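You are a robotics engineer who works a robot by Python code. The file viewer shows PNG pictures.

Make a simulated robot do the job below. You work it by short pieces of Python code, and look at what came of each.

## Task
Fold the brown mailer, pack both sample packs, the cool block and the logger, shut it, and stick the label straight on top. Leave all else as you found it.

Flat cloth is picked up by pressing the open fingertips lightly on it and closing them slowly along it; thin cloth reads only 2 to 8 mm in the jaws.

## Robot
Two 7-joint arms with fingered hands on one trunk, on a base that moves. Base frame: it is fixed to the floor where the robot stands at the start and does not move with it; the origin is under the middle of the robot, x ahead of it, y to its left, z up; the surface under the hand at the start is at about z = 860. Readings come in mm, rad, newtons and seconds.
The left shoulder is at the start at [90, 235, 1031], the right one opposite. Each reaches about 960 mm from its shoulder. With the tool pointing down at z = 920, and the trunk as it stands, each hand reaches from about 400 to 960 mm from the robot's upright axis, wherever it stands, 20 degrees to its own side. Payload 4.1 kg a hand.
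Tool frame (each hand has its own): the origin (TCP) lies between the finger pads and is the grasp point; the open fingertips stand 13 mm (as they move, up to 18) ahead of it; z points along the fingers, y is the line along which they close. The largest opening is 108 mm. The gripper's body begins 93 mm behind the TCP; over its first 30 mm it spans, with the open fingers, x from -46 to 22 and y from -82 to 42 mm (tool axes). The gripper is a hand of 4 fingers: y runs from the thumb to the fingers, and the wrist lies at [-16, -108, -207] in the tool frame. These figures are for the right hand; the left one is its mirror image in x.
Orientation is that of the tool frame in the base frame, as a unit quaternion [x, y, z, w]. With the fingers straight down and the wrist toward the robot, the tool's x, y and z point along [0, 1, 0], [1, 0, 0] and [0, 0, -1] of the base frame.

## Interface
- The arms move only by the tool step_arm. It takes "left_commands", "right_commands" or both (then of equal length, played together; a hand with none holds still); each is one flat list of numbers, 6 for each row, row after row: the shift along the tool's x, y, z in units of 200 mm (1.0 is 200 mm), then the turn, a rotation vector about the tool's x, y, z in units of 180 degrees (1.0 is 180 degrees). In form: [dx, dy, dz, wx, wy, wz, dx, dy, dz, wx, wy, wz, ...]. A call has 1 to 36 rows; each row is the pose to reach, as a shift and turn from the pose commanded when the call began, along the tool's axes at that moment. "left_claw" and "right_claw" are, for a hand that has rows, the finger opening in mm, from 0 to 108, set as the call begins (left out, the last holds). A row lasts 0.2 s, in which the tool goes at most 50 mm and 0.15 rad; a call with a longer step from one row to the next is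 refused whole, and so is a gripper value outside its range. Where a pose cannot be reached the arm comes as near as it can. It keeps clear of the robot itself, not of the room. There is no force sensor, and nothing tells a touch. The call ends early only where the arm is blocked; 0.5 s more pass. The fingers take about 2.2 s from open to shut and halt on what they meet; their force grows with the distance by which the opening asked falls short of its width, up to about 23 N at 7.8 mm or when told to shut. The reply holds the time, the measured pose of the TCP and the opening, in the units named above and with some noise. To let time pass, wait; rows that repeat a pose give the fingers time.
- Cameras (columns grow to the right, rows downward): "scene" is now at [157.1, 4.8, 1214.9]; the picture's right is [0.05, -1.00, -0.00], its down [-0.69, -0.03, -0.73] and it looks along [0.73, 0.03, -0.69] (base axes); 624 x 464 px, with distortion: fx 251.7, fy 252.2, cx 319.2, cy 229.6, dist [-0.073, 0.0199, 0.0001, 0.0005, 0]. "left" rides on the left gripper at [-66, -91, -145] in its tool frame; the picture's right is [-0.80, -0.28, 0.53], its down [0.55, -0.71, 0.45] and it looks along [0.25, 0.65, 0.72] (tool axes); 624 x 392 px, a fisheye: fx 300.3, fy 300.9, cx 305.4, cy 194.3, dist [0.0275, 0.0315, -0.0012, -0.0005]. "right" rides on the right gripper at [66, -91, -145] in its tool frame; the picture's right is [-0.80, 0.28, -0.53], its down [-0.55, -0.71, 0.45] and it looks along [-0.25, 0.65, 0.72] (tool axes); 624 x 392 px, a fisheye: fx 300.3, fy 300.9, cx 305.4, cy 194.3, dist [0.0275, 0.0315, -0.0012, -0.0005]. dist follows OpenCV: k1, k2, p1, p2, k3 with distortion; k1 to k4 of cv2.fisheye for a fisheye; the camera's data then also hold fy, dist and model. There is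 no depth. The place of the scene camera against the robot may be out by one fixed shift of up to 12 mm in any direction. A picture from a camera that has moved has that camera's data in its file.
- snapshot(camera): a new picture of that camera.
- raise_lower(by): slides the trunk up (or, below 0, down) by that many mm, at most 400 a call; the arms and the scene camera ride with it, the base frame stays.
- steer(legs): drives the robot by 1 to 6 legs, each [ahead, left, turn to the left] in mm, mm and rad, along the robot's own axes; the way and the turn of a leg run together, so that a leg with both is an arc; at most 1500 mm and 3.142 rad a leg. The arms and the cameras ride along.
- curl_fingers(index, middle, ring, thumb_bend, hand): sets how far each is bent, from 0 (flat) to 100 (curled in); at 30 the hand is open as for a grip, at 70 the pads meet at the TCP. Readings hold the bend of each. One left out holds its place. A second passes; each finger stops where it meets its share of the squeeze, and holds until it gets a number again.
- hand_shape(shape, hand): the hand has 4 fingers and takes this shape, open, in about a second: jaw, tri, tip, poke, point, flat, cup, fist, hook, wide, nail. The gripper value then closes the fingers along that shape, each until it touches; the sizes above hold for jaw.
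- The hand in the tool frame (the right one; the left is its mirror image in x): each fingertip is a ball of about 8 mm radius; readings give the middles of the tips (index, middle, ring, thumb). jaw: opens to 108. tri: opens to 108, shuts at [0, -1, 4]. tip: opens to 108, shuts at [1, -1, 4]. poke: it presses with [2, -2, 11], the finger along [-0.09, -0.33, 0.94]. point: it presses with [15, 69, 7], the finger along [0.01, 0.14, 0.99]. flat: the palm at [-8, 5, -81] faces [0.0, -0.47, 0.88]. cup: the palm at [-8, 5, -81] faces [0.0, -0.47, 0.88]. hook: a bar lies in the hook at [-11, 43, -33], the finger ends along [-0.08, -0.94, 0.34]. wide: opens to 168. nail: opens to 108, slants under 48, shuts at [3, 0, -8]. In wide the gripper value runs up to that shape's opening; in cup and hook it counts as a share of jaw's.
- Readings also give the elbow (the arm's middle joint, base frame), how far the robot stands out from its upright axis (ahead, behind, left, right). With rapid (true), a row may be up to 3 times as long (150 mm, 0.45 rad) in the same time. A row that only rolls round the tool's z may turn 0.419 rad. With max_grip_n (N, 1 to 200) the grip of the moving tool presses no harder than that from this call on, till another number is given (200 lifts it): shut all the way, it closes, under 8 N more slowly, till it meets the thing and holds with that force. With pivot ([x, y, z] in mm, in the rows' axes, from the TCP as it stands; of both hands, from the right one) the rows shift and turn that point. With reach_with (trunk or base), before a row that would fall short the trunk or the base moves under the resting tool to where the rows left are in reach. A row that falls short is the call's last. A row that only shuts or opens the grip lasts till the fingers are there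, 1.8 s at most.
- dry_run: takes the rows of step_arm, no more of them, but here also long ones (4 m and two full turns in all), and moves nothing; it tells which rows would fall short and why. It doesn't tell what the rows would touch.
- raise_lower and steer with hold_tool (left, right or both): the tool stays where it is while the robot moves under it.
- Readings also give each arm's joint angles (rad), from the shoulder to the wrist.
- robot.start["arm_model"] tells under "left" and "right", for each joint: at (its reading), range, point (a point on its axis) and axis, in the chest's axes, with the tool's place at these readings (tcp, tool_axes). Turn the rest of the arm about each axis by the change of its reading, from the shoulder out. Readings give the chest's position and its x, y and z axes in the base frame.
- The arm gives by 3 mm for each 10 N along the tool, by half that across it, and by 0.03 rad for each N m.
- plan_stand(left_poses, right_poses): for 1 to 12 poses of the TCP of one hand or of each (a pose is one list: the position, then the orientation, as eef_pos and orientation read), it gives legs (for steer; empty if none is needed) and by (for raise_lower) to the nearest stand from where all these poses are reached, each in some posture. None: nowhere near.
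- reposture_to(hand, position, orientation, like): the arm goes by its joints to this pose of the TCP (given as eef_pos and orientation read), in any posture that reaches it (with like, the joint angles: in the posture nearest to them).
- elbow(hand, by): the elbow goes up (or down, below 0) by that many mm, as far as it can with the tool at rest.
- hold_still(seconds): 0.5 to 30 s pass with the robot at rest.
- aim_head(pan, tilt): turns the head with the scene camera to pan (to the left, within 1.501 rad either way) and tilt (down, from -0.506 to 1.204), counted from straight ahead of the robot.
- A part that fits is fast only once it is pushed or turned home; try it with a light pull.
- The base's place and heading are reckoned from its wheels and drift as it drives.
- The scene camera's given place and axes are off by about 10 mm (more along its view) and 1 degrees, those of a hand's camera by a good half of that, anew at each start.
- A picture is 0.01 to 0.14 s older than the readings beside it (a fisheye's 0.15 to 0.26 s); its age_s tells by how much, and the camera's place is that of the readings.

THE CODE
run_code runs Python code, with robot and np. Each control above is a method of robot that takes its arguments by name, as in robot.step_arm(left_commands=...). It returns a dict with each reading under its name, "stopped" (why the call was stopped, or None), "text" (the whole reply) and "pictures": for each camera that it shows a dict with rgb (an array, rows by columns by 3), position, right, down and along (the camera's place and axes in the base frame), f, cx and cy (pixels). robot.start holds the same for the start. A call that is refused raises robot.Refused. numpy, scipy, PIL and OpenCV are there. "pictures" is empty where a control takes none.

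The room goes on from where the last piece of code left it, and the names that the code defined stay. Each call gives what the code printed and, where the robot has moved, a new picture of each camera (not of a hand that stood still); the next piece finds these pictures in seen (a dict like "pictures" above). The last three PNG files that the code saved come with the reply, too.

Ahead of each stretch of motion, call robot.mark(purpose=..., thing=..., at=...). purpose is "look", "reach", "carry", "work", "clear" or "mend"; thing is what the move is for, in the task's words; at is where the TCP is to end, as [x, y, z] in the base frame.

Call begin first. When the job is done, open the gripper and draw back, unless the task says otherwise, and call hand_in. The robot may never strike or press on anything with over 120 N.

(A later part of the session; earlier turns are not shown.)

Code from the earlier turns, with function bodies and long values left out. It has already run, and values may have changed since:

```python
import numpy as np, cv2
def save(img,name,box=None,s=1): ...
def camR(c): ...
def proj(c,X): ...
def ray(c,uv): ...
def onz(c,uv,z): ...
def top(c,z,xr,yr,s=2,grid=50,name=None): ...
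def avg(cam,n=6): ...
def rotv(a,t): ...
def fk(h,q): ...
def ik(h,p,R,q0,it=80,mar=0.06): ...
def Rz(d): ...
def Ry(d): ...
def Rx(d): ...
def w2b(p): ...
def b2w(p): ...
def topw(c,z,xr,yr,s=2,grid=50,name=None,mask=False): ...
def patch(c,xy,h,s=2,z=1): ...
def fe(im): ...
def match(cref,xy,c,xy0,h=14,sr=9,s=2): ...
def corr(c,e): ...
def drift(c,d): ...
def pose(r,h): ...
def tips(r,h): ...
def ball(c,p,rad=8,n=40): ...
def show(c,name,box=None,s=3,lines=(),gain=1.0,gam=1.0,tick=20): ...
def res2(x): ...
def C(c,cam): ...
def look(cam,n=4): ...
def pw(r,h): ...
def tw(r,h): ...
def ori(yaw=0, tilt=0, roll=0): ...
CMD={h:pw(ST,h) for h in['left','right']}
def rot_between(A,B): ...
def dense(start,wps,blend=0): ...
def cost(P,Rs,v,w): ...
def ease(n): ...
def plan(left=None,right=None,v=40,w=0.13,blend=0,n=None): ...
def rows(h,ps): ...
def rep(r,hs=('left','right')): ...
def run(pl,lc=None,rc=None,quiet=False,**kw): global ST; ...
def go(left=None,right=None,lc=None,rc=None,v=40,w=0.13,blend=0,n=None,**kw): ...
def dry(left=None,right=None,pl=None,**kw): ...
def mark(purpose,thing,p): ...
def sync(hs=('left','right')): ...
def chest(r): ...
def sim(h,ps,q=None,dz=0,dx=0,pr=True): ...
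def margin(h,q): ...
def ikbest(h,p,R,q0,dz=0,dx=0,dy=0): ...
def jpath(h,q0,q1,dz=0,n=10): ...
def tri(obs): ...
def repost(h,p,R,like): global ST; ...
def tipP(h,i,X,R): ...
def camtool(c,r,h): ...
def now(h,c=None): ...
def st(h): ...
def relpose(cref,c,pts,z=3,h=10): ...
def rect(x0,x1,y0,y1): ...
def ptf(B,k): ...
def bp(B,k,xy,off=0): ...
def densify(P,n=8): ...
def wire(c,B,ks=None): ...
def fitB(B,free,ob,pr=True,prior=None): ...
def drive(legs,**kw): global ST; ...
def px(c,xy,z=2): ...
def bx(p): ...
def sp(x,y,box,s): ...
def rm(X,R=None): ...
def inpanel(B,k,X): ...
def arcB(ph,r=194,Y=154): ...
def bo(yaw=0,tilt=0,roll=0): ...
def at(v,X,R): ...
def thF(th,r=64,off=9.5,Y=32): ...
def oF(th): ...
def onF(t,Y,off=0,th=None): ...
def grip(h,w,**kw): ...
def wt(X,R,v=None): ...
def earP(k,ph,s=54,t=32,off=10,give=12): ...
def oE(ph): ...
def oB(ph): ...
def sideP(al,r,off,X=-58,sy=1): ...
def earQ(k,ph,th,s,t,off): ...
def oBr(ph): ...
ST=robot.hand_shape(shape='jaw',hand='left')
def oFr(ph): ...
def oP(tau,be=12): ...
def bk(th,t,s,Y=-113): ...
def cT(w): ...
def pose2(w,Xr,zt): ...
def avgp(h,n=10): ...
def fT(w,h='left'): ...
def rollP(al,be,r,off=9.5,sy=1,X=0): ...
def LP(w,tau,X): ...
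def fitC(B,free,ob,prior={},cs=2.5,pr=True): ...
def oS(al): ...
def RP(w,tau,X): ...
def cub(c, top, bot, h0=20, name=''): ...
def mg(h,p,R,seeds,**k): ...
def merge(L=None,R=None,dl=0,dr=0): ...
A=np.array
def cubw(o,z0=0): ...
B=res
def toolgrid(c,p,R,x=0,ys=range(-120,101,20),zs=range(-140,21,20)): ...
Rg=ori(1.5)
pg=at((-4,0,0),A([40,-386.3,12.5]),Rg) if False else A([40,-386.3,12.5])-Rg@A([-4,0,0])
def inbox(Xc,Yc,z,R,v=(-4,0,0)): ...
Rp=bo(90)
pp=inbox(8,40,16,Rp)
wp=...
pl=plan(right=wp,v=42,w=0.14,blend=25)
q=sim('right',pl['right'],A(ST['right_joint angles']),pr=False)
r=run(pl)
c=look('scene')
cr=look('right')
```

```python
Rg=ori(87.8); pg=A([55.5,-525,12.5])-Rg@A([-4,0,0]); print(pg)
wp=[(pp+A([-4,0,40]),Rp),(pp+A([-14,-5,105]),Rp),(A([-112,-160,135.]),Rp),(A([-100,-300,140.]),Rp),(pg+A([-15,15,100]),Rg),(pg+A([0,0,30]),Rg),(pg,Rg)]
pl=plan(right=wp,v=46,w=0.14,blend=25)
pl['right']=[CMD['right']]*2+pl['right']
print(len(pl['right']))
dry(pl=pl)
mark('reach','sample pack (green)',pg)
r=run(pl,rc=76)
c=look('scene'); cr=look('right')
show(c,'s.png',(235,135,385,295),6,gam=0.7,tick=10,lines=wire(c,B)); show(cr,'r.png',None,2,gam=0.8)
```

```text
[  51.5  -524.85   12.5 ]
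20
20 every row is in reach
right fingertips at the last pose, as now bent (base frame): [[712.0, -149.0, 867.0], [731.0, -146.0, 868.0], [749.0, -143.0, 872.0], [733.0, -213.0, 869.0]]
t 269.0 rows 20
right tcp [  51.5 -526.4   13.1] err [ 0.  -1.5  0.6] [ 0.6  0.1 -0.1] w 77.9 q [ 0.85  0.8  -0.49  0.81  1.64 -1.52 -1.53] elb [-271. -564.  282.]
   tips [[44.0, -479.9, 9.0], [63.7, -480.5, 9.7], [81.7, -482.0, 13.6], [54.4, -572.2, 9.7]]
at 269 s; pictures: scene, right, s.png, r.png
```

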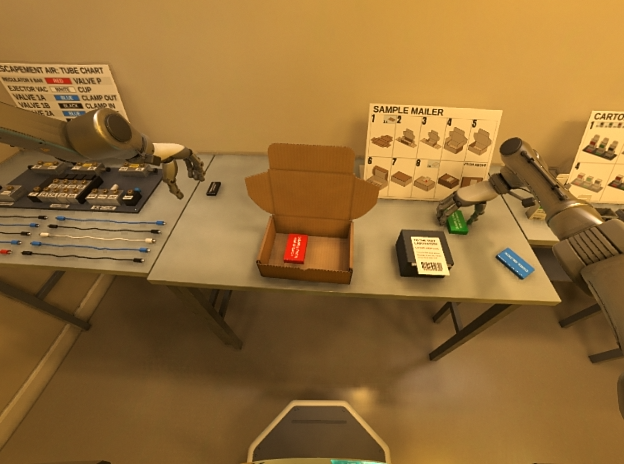

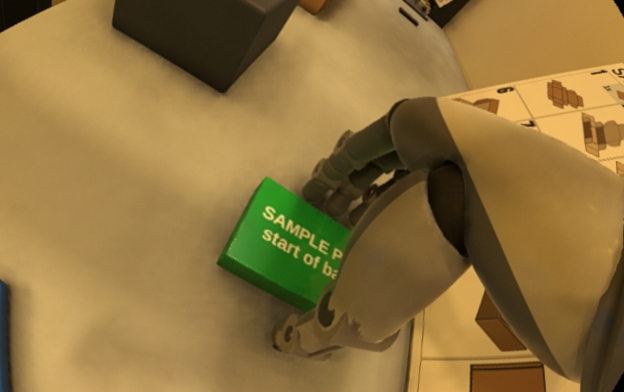

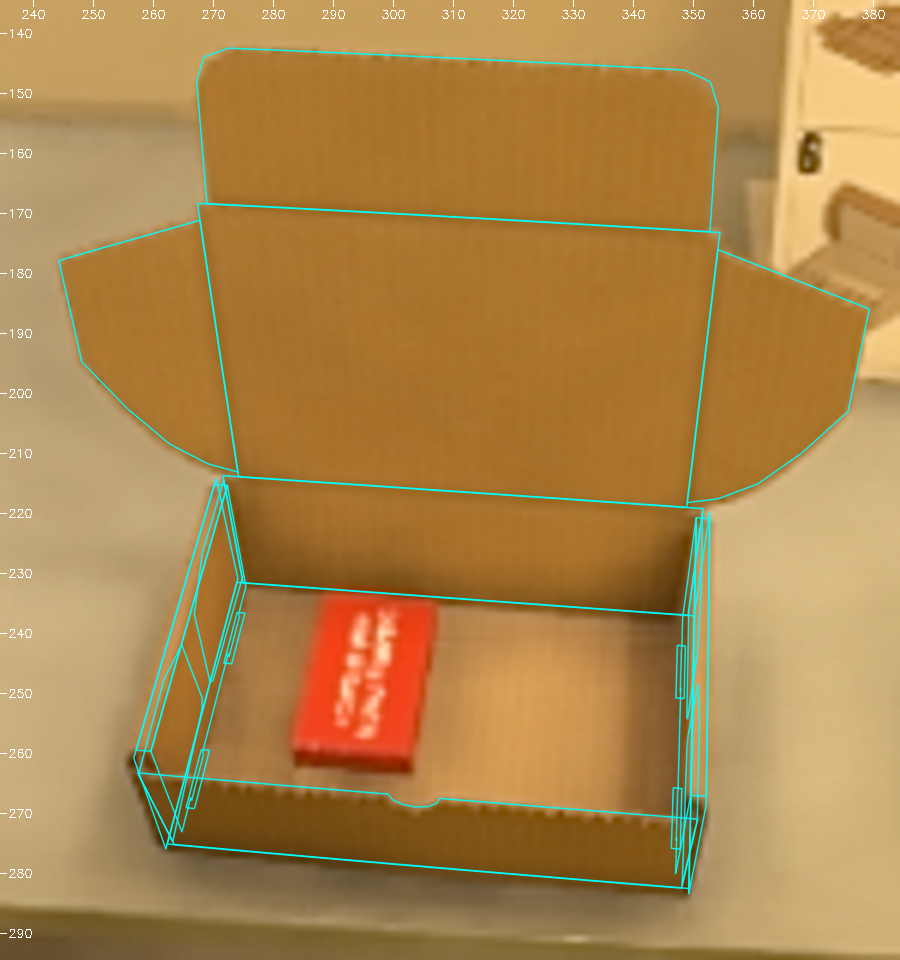

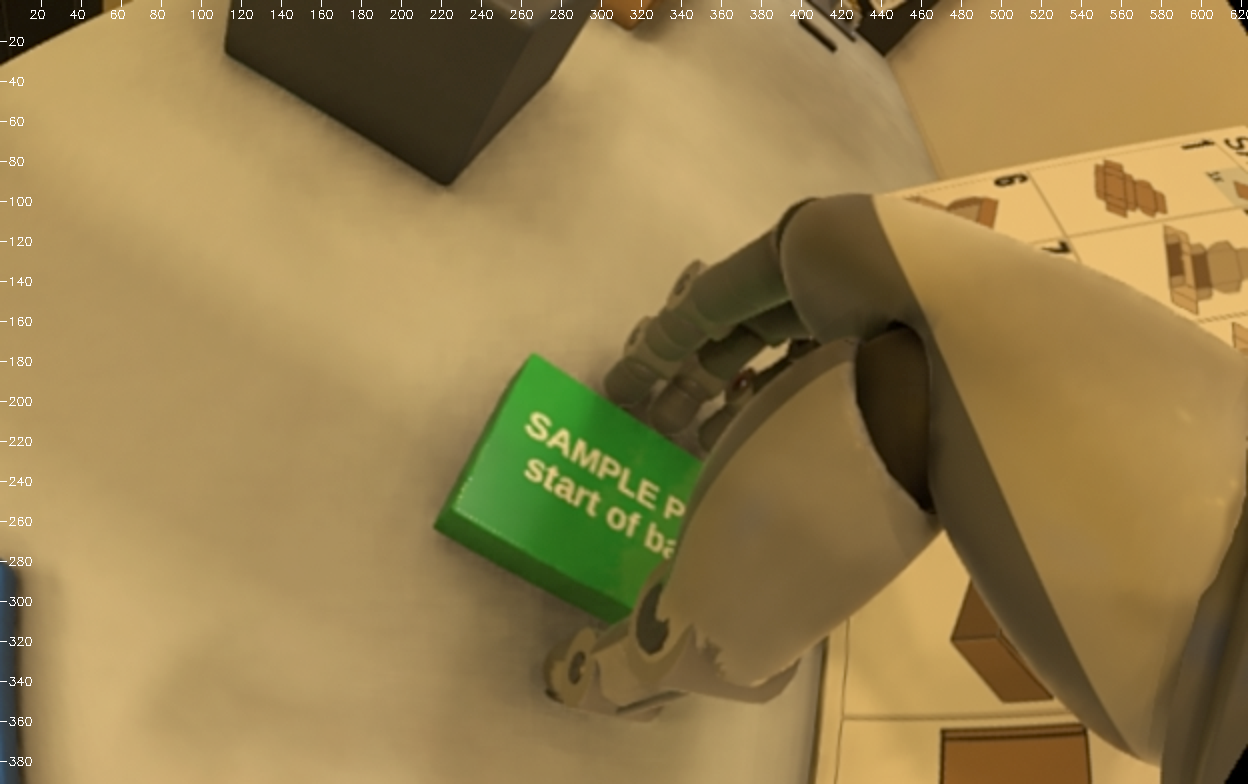

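```python
def toB(pW): return Rz(-B['a'])@(A(pW)-A([B['x'],B['y'],0]))
for uv in [(288.5,233.7),(307.3,234.7),(303.2,260.3),(283.3,259)]: print(toB(b2w(onz(c,uv,w2b(A([0,0,20.]))[2]))).round(1))
r=go(right=[CMD['right']],rc=0,n=1,max_grip_n=12)
print(r['right_fingertips'])
assert 48<r['right_gripper_width']<58
Rp=bo(90); pp=inbox(6,-43,16,Rp); print(pp)
wp=[(pg+A([0,0,60]),Rg),(A([0,-470,125.]),Rp),(A([-100,-320,135.]),Rp),(pp+A([-12,-25,108]),Rp),(pp+A([-3,0,85]),Rp),(pp+A([0,0,30]),Rp),(pp,Rp)]
pl=plan(right=wp,v=42,w=0.14,blend=25)
for p,R in pl['right']: print(p.round())
dry(pl=pl)
```

```text
Traceback (most recent call last):
  File "code150", line 2, in <module>
    for uv in [(288.5,233.7),(307.3,234.7),(303.2,260.3),(283.3,259)]: print(toB(b2w(onz(c,uv,w2b(A([0,0,20.]))[2]))).round(1))
                                                                             ~~~^^^^^^^^^^^^^^^^^^^^^^^^^^^^^^^^^^^^^
  File "code150", line 1, in toB
    def toB(pW): return Rz(-B['a'])@(A(pW)-A([B['x'],B['y'],0]))
                        ~~~~~~~~~~~^^~~~~~~~~~~~~~~~~~~~~~~~~~~~
ValueError: matmul: Input operand 1 has a mismatch in its core dimension 0, with gufunc signature (n?,k),(k,m?)->(n?,m?) (size 1 is different from 3)
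at 269 s; pictures: none, as the robot has not moved
```

```python
def toB(pW): return Rz(-B['a'])@(np.ravel(pW)-A([B['x'],B['y'],0]))
def onW(c,uv,z): return np.ravel(b2w(onz(c,uv,np.ravel(w2b(A([0,0,float(z)])))[2])))
for uv in [(288.5,233.7),(307.3,234.7),(303.2,260.3),(283.3,259)]: print(toB(onW(c,uv,20)).round(1))
r=go(right=[CMD['right']],rc=0,n=1,max_grip_n=12)
print(r['right_fingertips'])
assert 48<r['right_gripper_width']<58
Rp=bo(90); pp=inbox(6,-43,16,Rp); print(pp)
wp=[(pg+A([0,0,60]),Rg),(A([0,-470,125.]),Rp),(A([-100,-320,135.]),Rp),(pp+A([-12,-25,108]),Rp),(pp+A([-3,0,85]),Rp),(pp+A([0,0,30]),Rp),(pp,Rp)]
pl=plan(right=wp,v=42,w=0.14,blend=25)
for p,R in pl['right']: print(p.round())
dry(pl=pl)
```

```text
[58.5 67.3 20. ]
[60.  10.9 20. ]
[-30.3  11.   20. ]
[-31.3  66.3  20. ]
t 270.1 rows 1
right tcp [  51.6 -526.9   13.2] err [ 0.1 -2.1  0.7] [ 0.5  0.1 -0.1] w 57.4 q [ 0.85  0.8  -0.49  0.81  1.64 -1.52 -1.53] elb [-271. -564.  282.]
   tips [[43.5, -490.7, 8.4], [63.4, -493.5, 9.0], [81.0, -494.2, 13.8], [54.3, -564.7, 10.4]]
[[9.6, 35.8, 5.1], [-10.4, 33.8, 4.5], [-28.0, 33.9, -0.4], [-4.2, -37.7, 2.5]]
[ -95.21 -108.3    16.  ]
[  52. -525.   27.]
[  51. -524.   58.]
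[  34. -507.   90.]
[  11. -482.  114.]
[ -13. -451.  126.]
[ -36. -417.  129.]
[ -58. -382.  131.]
[ -81. -348.  133.]
[ -99. -311.  134.]
[-102. -270.  132.]
[-104. -229.  130.]
[-105. -188.  127.]
[-106. -146.  124.]
[-100. -114.  102.]
[ -96. -108.   61.]
[ -95. -108.   30.]
[ -95. -108.   16.]
17 every row is in reach
right fingertips at the last pose, as now bent (base frame): [[493.0, 239.0, 873.0], [512.0, 240.0, 874.0], [530.0, 242.0, 878.0], [516.0, 168.0, 875.0]]
at 270 s; pictures: scene, right
```

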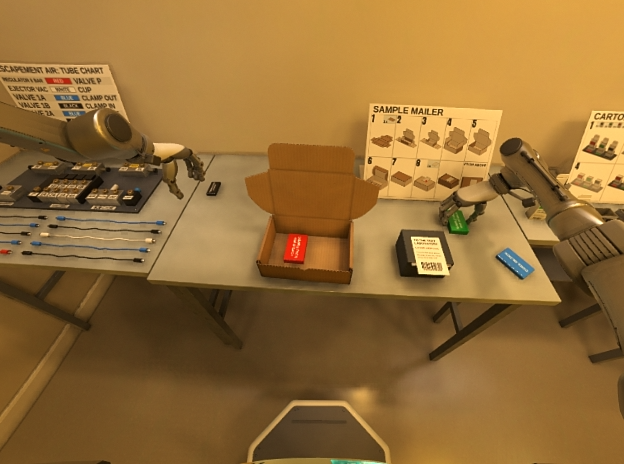

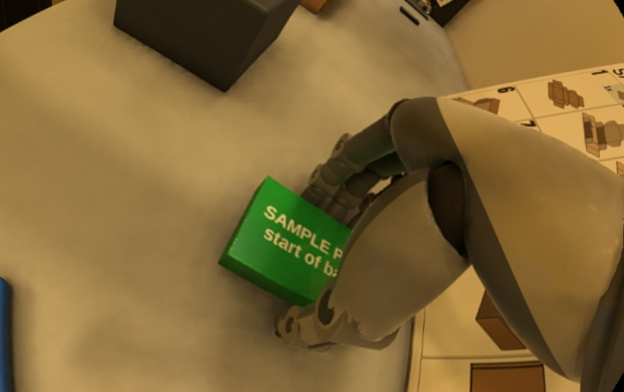

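```python
mark('carry','sample pack (green)',pp)
pl['right']=[CMD['right']]+pl['right']
r=run(pl)
c=look('scene'); cr=look('right')
show(c,'s.png',(235,135,385,295),6,gam=0.7,tick=10); show(cr,'r.png',None,2,gam=0.8)
```

```text
t 274.3 rows 18
right tcp [ -90.5 -106.8   18.2] err [4.7 1.5 2.2] [ 0.6 -0.1 -0.2] w 48.7 q [ 0.71  0.54 -0.86  1.84  1.14 -1.18 -0.38] elb [-292. -490.  180.]
   tips [[-98.0, -76.8, 14.7], [-80.5, -75.9, 14.8], [-61.0, -76.8, 17.8], [-89.6, -142.6, 14.4]]
at 274 s; pictures: scene, right, s.png, r.png
```

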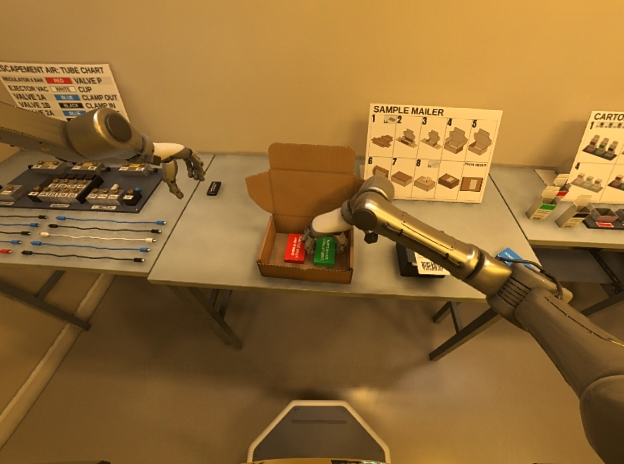

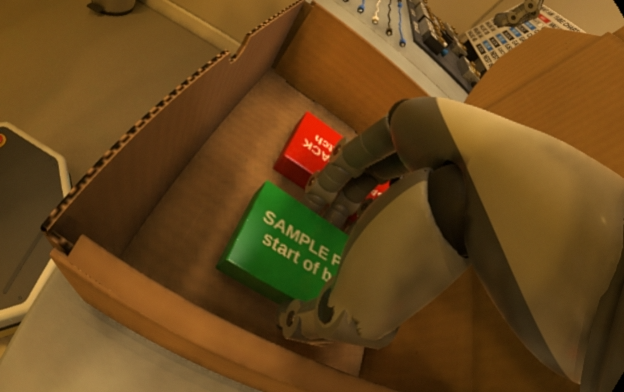

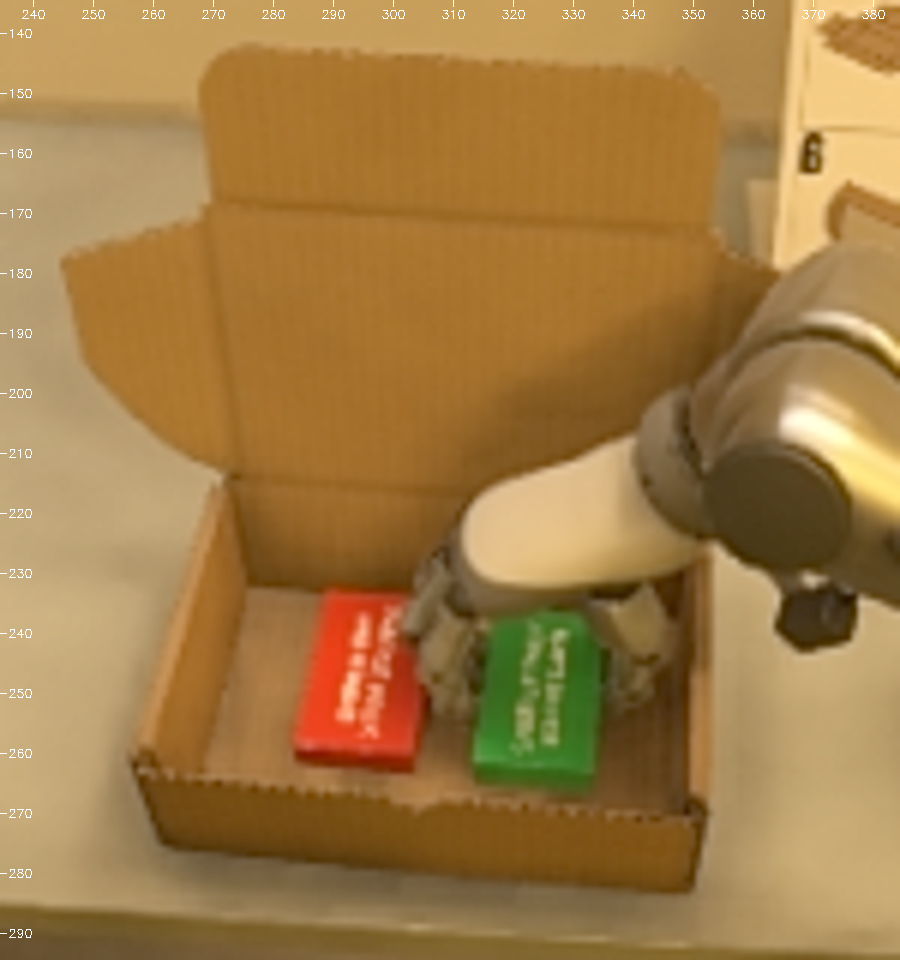

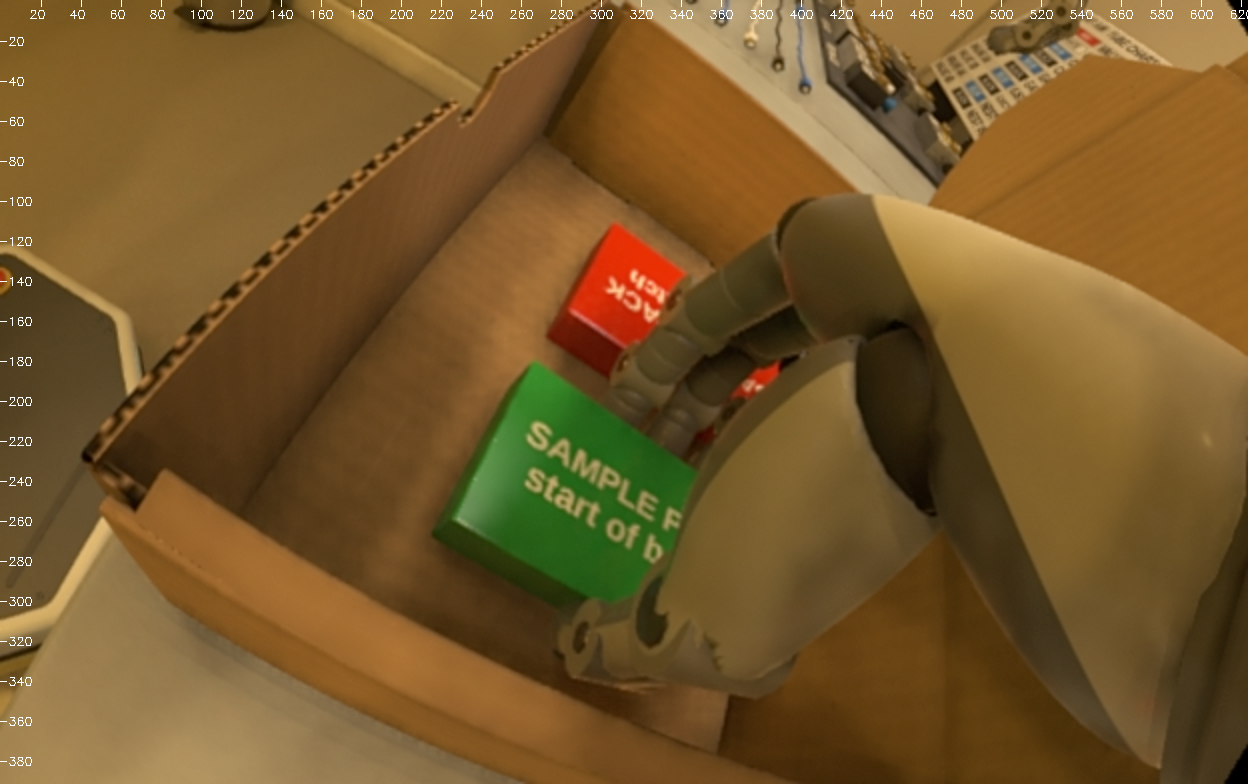

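```python
c=look('scene',10); cl=look('left',8)
show(c,'s.png',(198,172,232,202),30,gam=0.6,tick=5); show(cl,'l.png',(255,205,320,270),14,gam=0.6,tick=5)
```

```text
at 274 s; pictures: s.png, l.png
```

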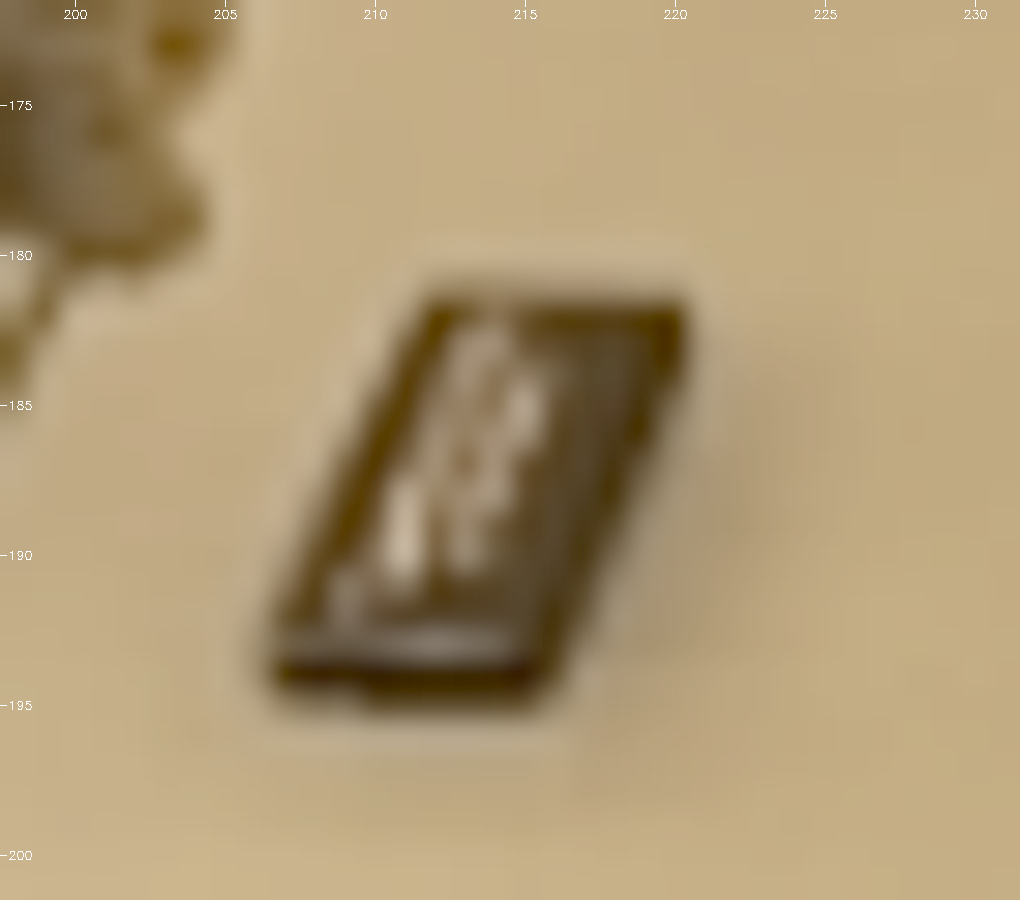

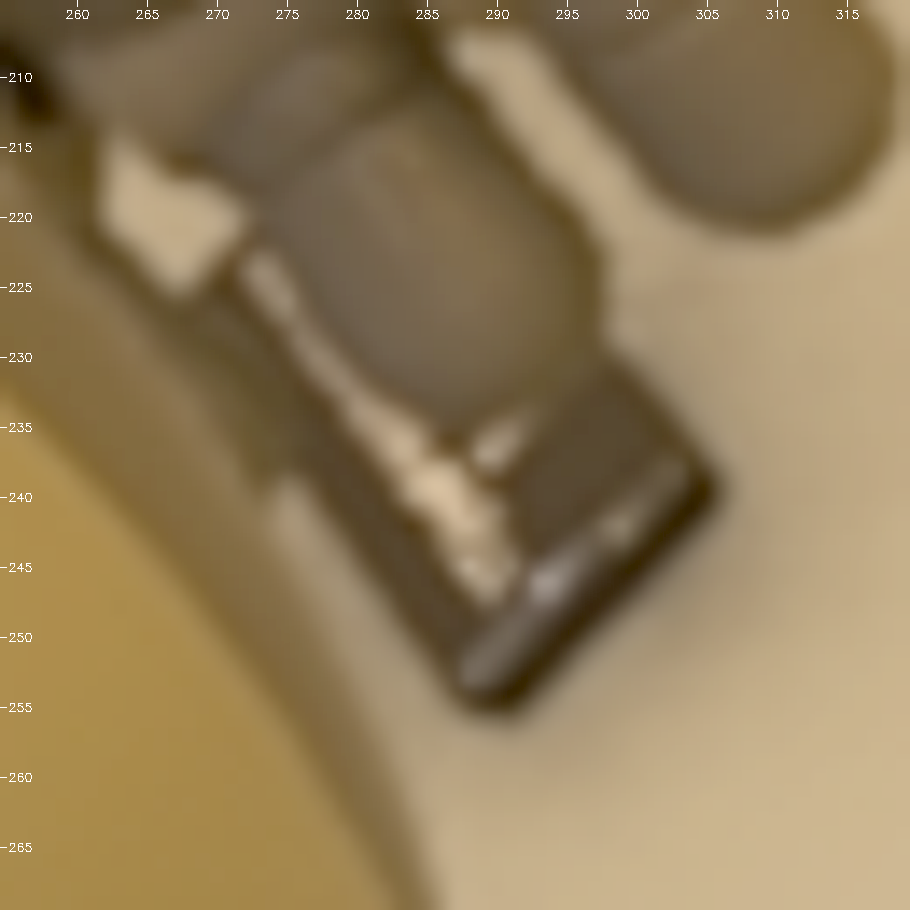

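```python
LOG=cub(c,[(211.3,181.2),(220.3,181.2),(215.6,193.4),(206.0,193.3)],{2:(216,195.4),3:(206.5,195.3)},10,'log')
for uv,z in [((290,256.5),0),((306.5,239.5),0),((287,253.5),10),((304.5,236.3),10),((270,225),10)]: print(onW(cl,uv,z).round(1))
qL=A(ST['left_joint angles'])
for yaw,tilt in [(0,0),(0,8),(-10,0),(-90,0),(90,0)]:
    print(yaw,tilt,ikbest('left',A([LOG[0],LOG[1],12.]),ori(yaw,tilt),qL))
Rc=ori(122.6); pc=A([-93,-660,12.])-Rc@A([-4,0,0])
wp=[(pp+A([-2,0,40]),Rp),(pp+A([-10,-5,105]),Rp),(A([-110,-300,140.]),ori(97)),(pc+A([-5,70,105]),ori(116)),(pc+A([0,0,35]),Rc),(pc,Rc)]
plR=plan(right=wp,v=46,w=0.14,blend=25)
dry(pl=plR); print(sim('right',plR['right'],A(ST['right_joint angles']),pr=False))
print([ (j['range']) for j in robot.start['arm_model']['right']['joints']] if 'joints' in robot.start['arm_model']['right'] else robot.start['arm_model']['right'])
```

```text
log x,y,a,l,w,h [173.4 307.7   2.8  67.3  34.9   8.9] res [-0.   0.   0.1 -0.  -0.2 -0.  -0.2  0.1  0.1 -0.1  0.2 -0. ]
[140.6 325.4   0. ]
[141.5 291.6   0. ]
[140.3 323.4  10. ]
[140.  288.9  10. ]
[202.7 321.   10. ]
0 0 (0.3, array([ 1.26,  0.66, -2.26,  0.41, -0.17,  0.45,  2.56]))
0 8 (0.5, array([ 1.24,  0.78, -2.06,  0.65, -0.29,  0.18,  2.5 ]))
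-10 0 (0.2, array([ 1.2 ,  0.6 , -2.37,  0.23,  0.17,  0.61,  2.21]))
-90 0 (-1, None)
90 0 (-1, None)
18 every row is in reach
right fingertips at the last pose, as now bent (base frame): [[577.0, -325.0, 866.0], [590.0, -312.0, 866.0], [604.0, -299.0, 871.0], [631.0, -365.0, 867.0]]
(array([ 0.66,  1.04, -0.52,  0.97,  1.72, -1.86, -2.13]), np.float64(0.23564276734278328))
{'at': [1.23063, 1.27828, -0.47682, 2.05495, -1.77046, 1.76994, -2.19213], 'range': [[-1.15192, 2.96706], [-0.40143, 2.56563], [-2.56563, 2.56563], [0.03491, 2.51327], [-2.86234, 2.86234], [-2.00713, 2.00713], [-3.00197, 3.00197]], 'point': [[66.0, -165.6, 0.6], [86.5, -234.9, 14.5], [146.9, -332.2, 22.5], [308.5, -545.0, 60.1], [368.0, -477.8, 124.2], [400.6, -261.0, 205.0], [434.0, -260.9, 161.3]], 'axis': [[-0.0012, -0.9553, 0.2956], [-0.3302, -0.2787, -0.9018], [0.5261, -0.8476, 0.0693], [-0.5447, -0.2733, 0.7929], [0.3332, 0.7971, 0.5036], [-0.6463, 0.582, -0.4935], [0.607, 0.0002, -0.7947]], 'slides': [False, False, False, False, False, False, False], 'tcp': [510.2, -244.7, -1.2], 'tool_axes': [[-0.0003, 1.0, 0.0], [1.0, 0.0003, 0.0065], [0.0065, 0.0, -1.0]]}
at 274 s; pictures: scene
```

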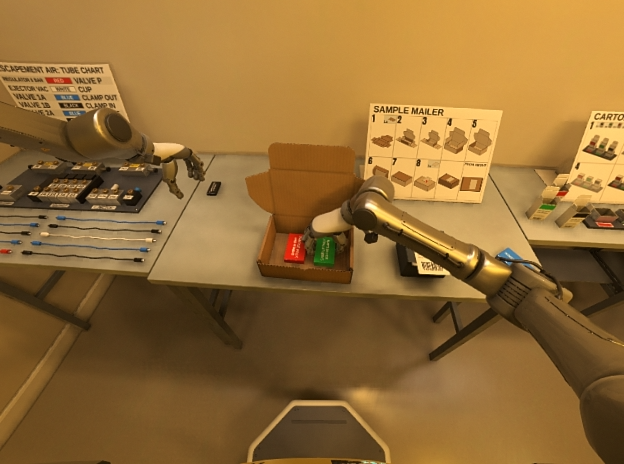

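```python
pc=A([-93,-660,11.5])-Rc@A([-4,0,0])
wp=[(pp+A([-2,0,40]),Rp),(pp+A([-10,-5,105]),Rp),(A([-110,-300,140.]),ori(97)),(pc+A([-5,70,105]),ori(116)),(pc+A([0,0,35]),Rc),(pc,Rc)]
plR=plan(right=wp,v=46,w=0.14,blend=25)
Rl=ori(2,0); plg=A([173,307.5,13.5])-Rl@A([1,0,0])
plL=plan(left=[(plg+A([-25,-6,85]),Rl),(plg+A([0,0,25]),Rl),(plg,Rl)],v=26,blend=20)
pl=merge(plL,plR,20-len(plL['left']),2)
print(len(pl['left']))
dry(pl=pl)
```

```text
20
20 every row is in reach
left fingertips at the last pose, as now bent (base frame): [[734.0, 656.0, 869.0], [730.0, 675.0, 869.0], [727.0, 691.0, 873.0], [657.0, 653.0, 870.0]]
right fingertips at the last pose, as now bent (base frame): [[577.0, -325.0, 866.0], [590.0, -312.0, 866.0], [604.0, -299.0, 870.0], [631.0, -365.0, 867.0]]
at 274 s; pictures: scene
```

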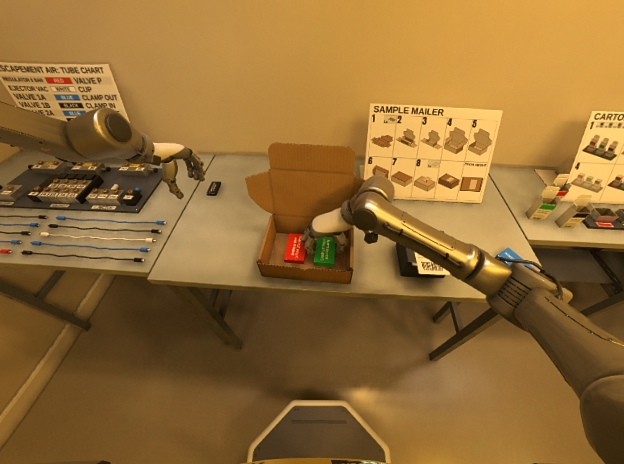

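```python
mark('reach','cool block (right hand) and logger (left hand)',pc)
r=run(pl,lc=88,rc=70)
c=look('scene'); cr=look('right'); cl=look('left')
show(c,'s.png',(235,135,385,295),6,gam=0.7,tick=10); show(cr,'r.png',(180,120,420,380),4,gam=0.8); show(cl,'l.png',(220,130,440,380),4,gam=0.7)
```

```text
t 280.8 rows 20
left tcp [173.6 301.9  14.1] err [ 0.5 -4.6  0.6] [-0.4 -0.2 -0.3] w 89.5 q [ 1.31  0.69 -2.32  0.53 -0.16  0.37  2.62] elb [-244.  286.  362.]
   tips [[226.0, 294.5, 10.2], [224.8, 313.4, 10.3], [225.0, 330.6, 14.2], [121.6, 306.2, 11.1]]
right tcp [ -95.2 -661.    20.2] err [1.1 1.1 8.7] [-0.7 -1.2 -0.2] w 70.7 q [ 0.64  1.08 -0.52  1.05  1.75 -1.83 -2.09] elb [-356. -654.  296.]
   tips [[-125.7, -630.5, 14.6], [-109.5, -620.5, 15.2], [-93.9, -609.7, 19.7], [-68.0, -694.7, 17.8]]
at 281 s; pictures: scene, right, left, s.png, r.png, l.png
```

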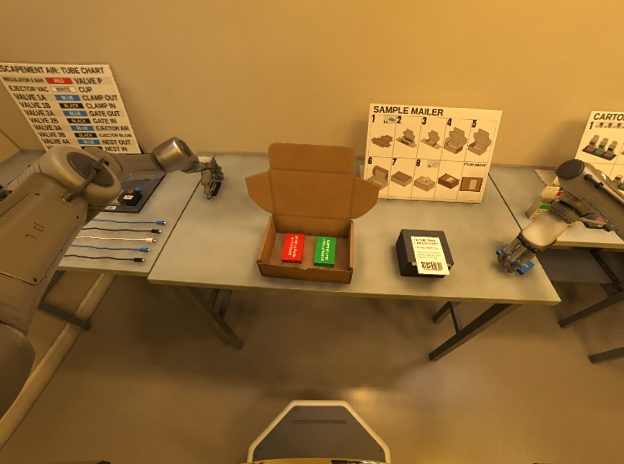

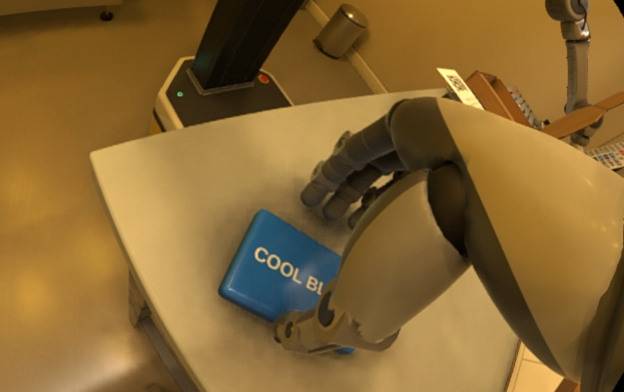

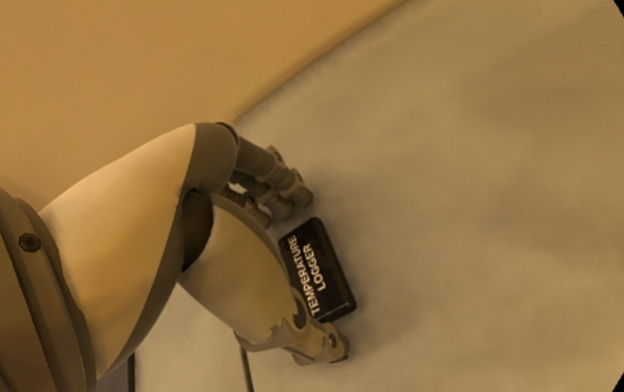

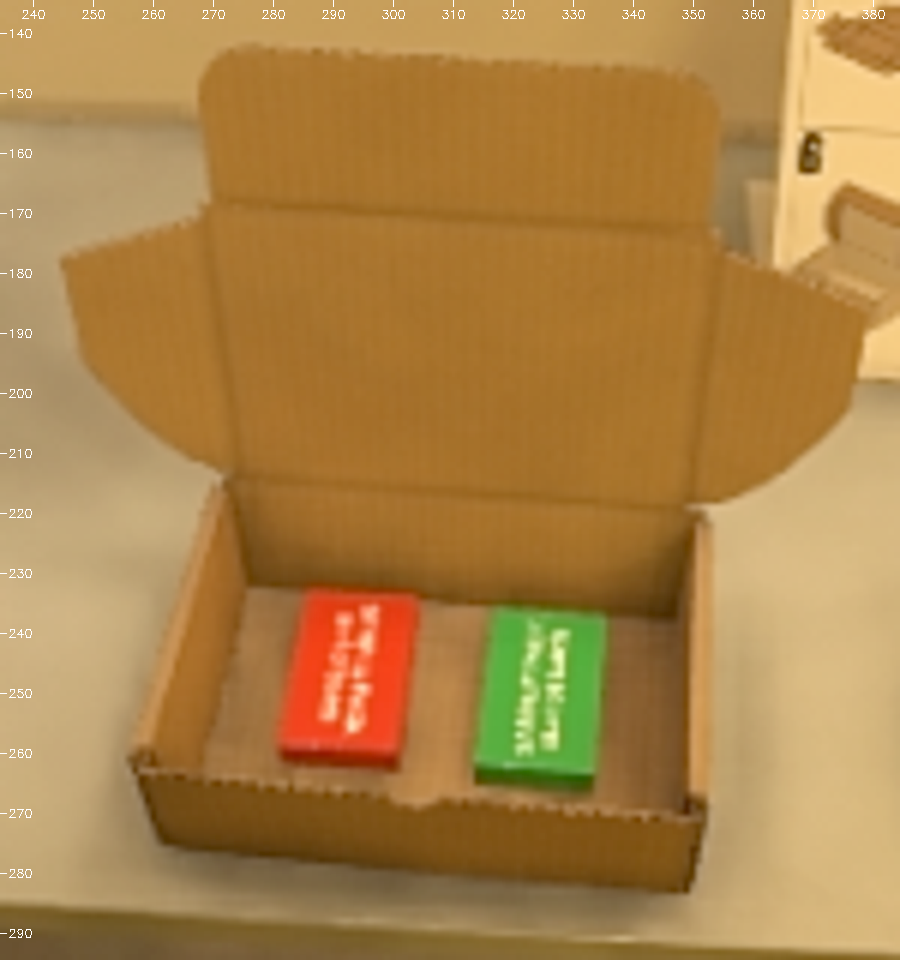

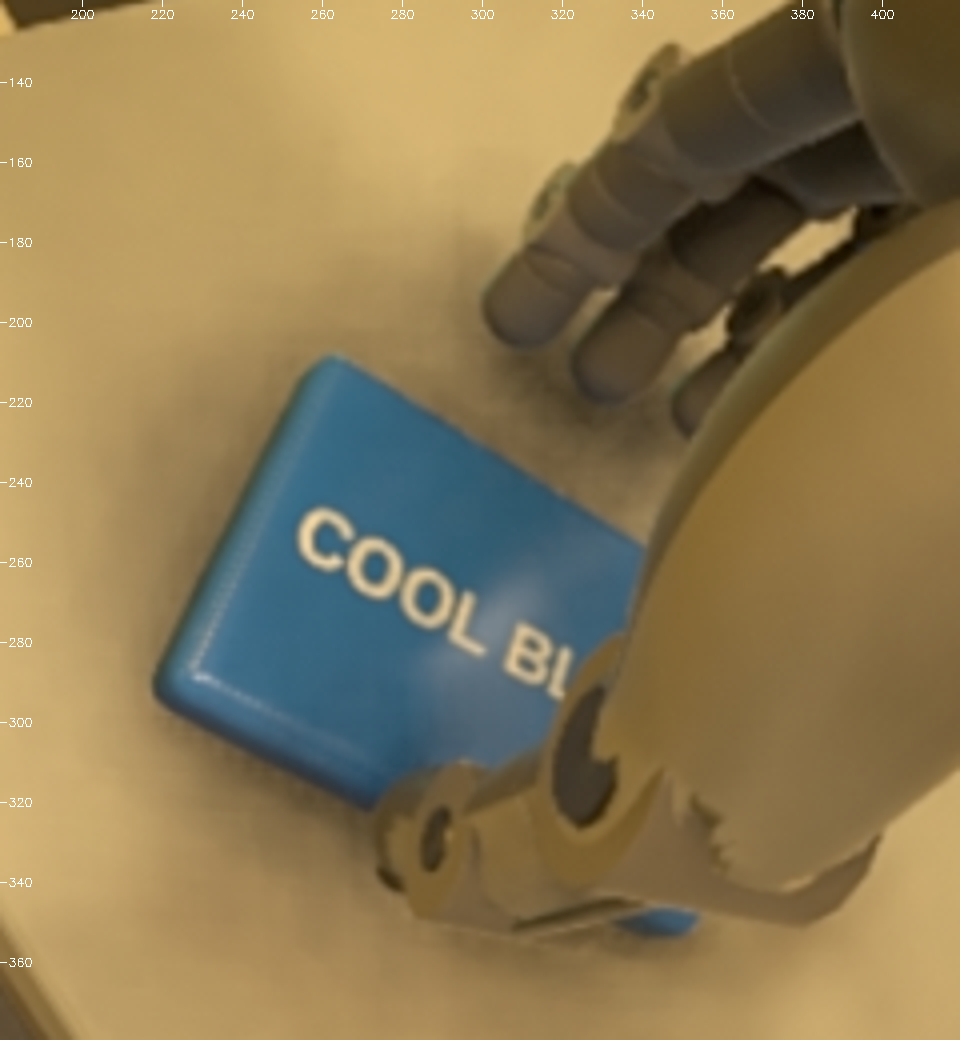

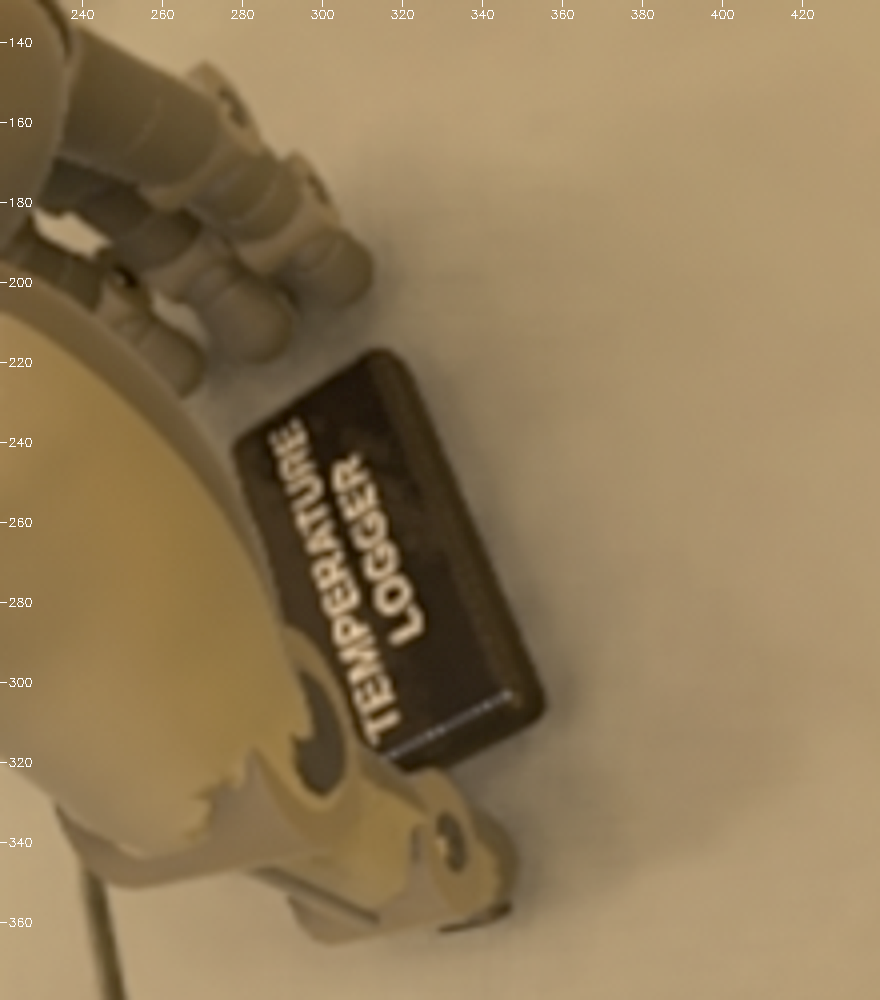

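```python
pRm,RRm=pw(ST,'right')
for uv,z in [((261,206),8),((215.5,293),3),((272,322),3),((340,257),9),((353,353),3),((226,290),10)]:
    P=onW(cr,uv,z); print(uv,P.round(1),(RRm.T@(P-pRm)).round(1))
pLm,RLm=pw(ST,'left')
for uv,z in [((316,215),8),((276,240),8),((357,308),1),((325,323),1),((348,303),9)]:
    P=onW(cl,uv,z); print(uv,P.round(1),(RLm.T@(P-pLm)).round(1))
for uv in [(285.5,232.7),(304.3,233.7),(301,260),(281.2,258.7),(317,235.6),(335.5,237),(333.7,263.5),(313.7,262.3)]: print(toB(onW(c,uv,20)).round(1))
print(ST['right_fingertips'],ST['left_fingertips'],chest(ST)[0])
```

```text
(261, 206) [-132.9 -664.5    8. ] [33.8 17.5 11.5]
(215.5, 293) [-101.3 -715.4    3. ] [ 34.4 -42.3  17.7]
(272, 322) [ -70.9 -695.9    3. ] [ -1.7 -42.1  18.1]
(340, 257) [ -78.8 -631.9    9. ] [-29.4  16.   11.2]
(353, 353) [ -21.1 -660.7    3. ] [-62.6 -39.   18.7]
(226, 290) [-100.  -711.8   10. ] [ 31.3 -40.2  10.7]
(316, 215) [206.5 289.9   8. ] [-13.   32.5   6.3]
(276, 240) [206.4 325.4   8. ] [22.5 33.4  6. ]
(357, 308) [137.3 288.5   1. ] [-12.2 -36.8  13.1]
(325, 323) [137.4 311.    1. ] [ 10.3 -35.9  12.9]
(348, 303) [139.8 289.8   9. ] [-11.  -34.1   5.1]
[60.4 77.5 20. ]
[61.9 20.8 20. ]
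[-31.1  17.7  20. ]
[-32.2  72.9  20. ]
[ 58.2 -17.7  20. ]
[ 58.1 -72.6  20. ]
[-33.9 -72.5  20. ]
[-35.2 -17.9  20. ]
[[9.5, 42.2, 4.6], [-9.6, 42.0, 4.2], [-28.6, 42.6, -0.1], [-4.9, -43.0, 3.4]] [[-9.0, 52.2, 4.1], [10.0, 51.5, 3.9], [27.1, 52.3, -0.1], [5.9, -51.8, 2.8]] [-655.97 -122.57  419.7 ]
at 281 s; pictures: none, as the robot has not moved
```

```python
pc0=pc.copy(); pc=A([-77.5,-662.5,11.5])-Rc@A([-4,0,0])
plR=plan(right=[(pc0+A([2,0,16]),Rc),(pc+A([0,0,16]),Rc),(pc,Rc)],v=14,blend=5)
plg=plg+A([-1.5,3,-3])
plL=plan(left=[(plg,Rl)],n=3)
pl=merge(plL,plR,1,0)
for p,R in pl['right']: print(p.round(1))
mark('mend','cool block',pc)
r=run(pl,rc=80)
cr=look('right'); cl=look('left')
show(cr,'r.png',(180,120,420,380),4,gam=0.8); show(cl,'l.png',(220,130,440,380),4,gam=0.7)
```

```text
[ -95.4 -662.2   19. ]
[ -87.8 -663.4   27.5]
[ -80.9 -664.7   19.1]
[ -80.9 -664.7   11.5]
t 281.9 rows 4
left tcp [173.5 302.8  13. ] err [ 1.9 -6.7  2.5] [-0.3 -0.4 -0.4] w 89.5 q [ 1.31  0.7  -2.31  0.53 -0.16  0.36  2.61] elb [-246.  287.  363.]
   tips [[225.9, 295.3, 9.3], [225.5, 314.2, 9.3], [225.0, 331.4, 13.3], [121.5, 307.2, 9.8]]
right tcp [ -80.3 -664.5   13.2] err [0.6 0.2 1.7] [ 0.7  0.  -0.3] w 79.5 q [ 0.72  1.01 -0.55  0.88  1.71 -1.87 -2.17] elb [-329. -634.  295.]
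   tips [[-112.7, -629.8, 10.0], [-98.6, -618.5, 9.9], [-82.2, -609.2, 14.7], [-50.4, -702.8, 10.2]]
at 282 s; pictures: scene, right, r.png, l.png
```

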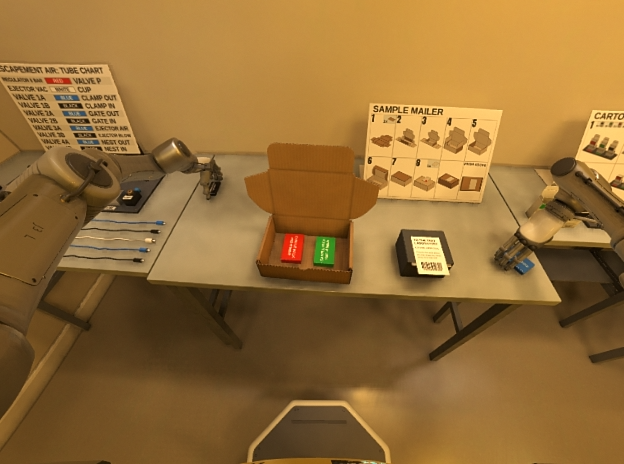

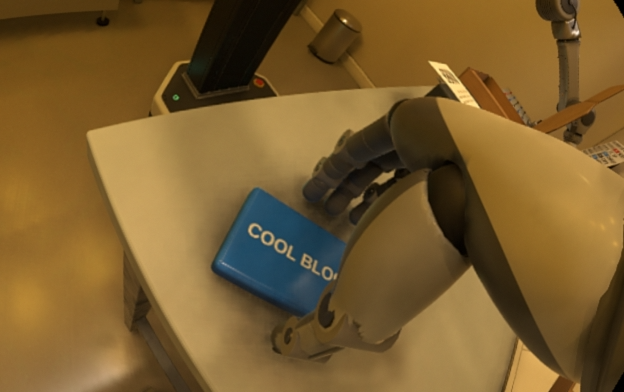

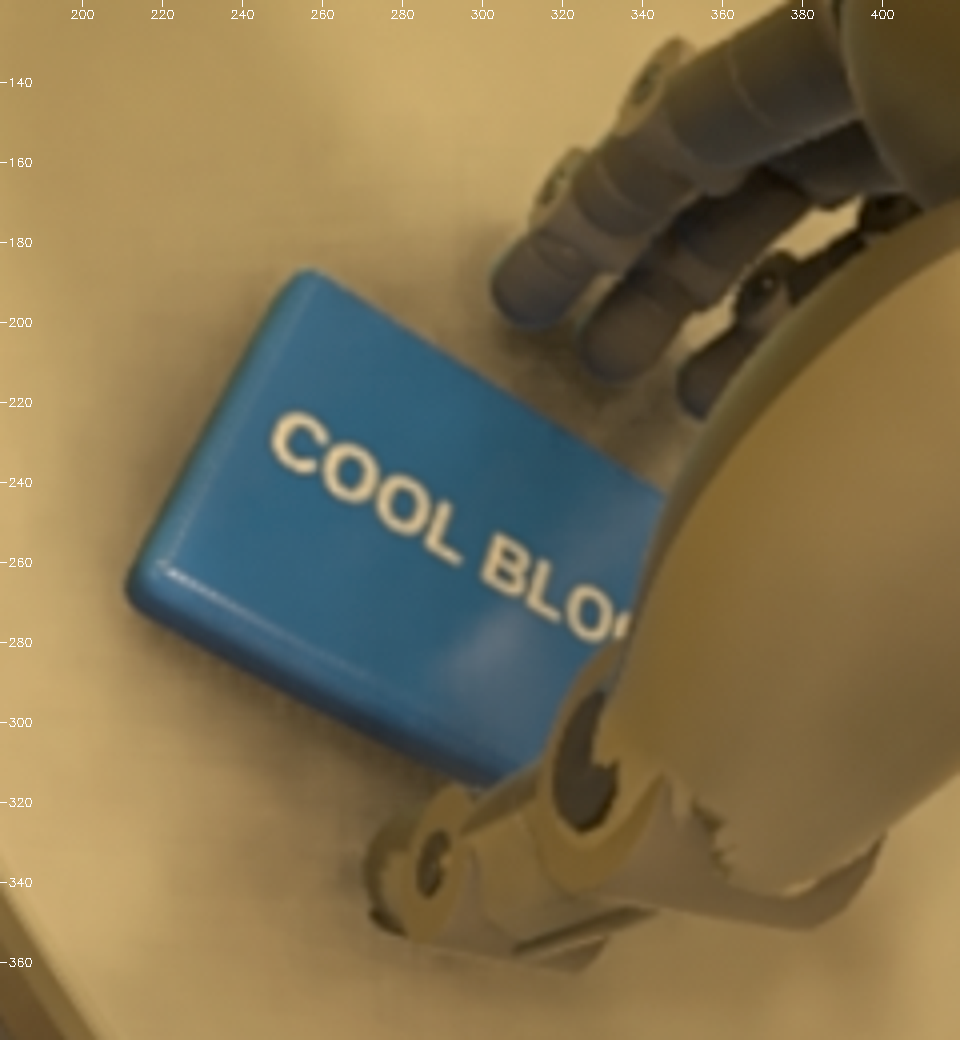

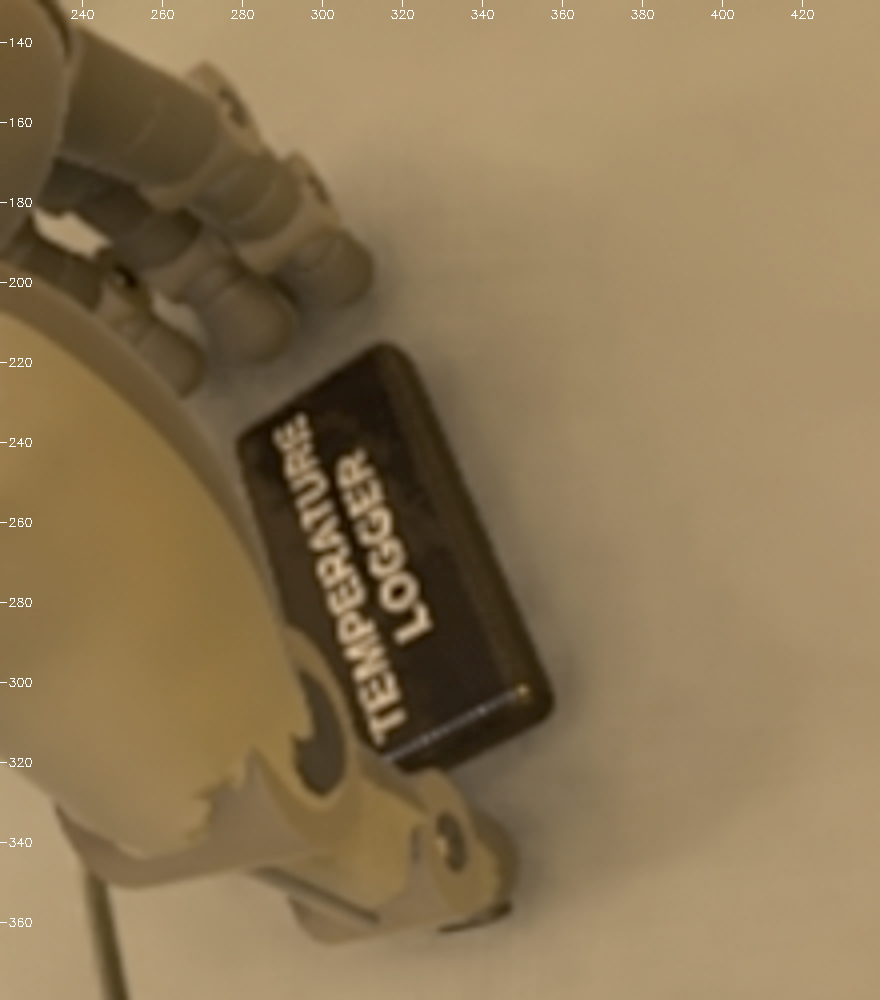

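```python
mark('reach','cool block (right hand) and logger (left hand)',pc)
r=go(left=[CMD['left']],right=[CMD['right']],lc=0,rc=0,n=1,max_grip_n=12)
print(r['right_fingertips'],r['left_fingertips'])
cr=look('right'); cl=look('left')
show(cr,'r.png',(180,120,420,380),4,gam=0.8); show(cl,'l.png',(220,130,440,380),4,gam=0.7)
```

```text
t 283.2 rows 1
left tcp [173.4 302.9  12.9] err [ 1.8 -6.6  2.4] [-0.3 -0.4 -0.4] w 69.5 q [ 1.3   0.69 -2.31  0.53 -0.16  0.36  2.61] elb [-246.  286.  361.]
   tips [[215.4, 294.5, 9.3], [213.5, 314.8, 9.4], [210.0, 330.3, 13.1], [129.5, 306.6, 9.8]]
right tcp [ -80.7 -664.2   13.7] err [0.2 0.5 2.2] [ 0.5 -0.1 -0.3] w 56.3 q [ 0.71  1.01 -0.55  0.89  1.71 -1.86 -2.17] elb [-328. -637.  296.]
   tips [[-105.4, -641.1, 8.7], [-91.4, -629.6, 9.5], [-74.4, -622.6, 14.7], [-56.8, -694.9, 10.2]]
[[8.6, 32.7, 5.1], [-9.4, 35.0, 4.5], [-27.5, 31.8, -0.6], [-3.8, -38.7, 3.3]] [[-9.5, 41.8, 3.9], [10.8, 40.4, 3.7], [26.4, 37.4, -0.1], [5.0, -43.7, 2.8]]
at 283 s; pictures: scene, right, left, r.png, l.png
```

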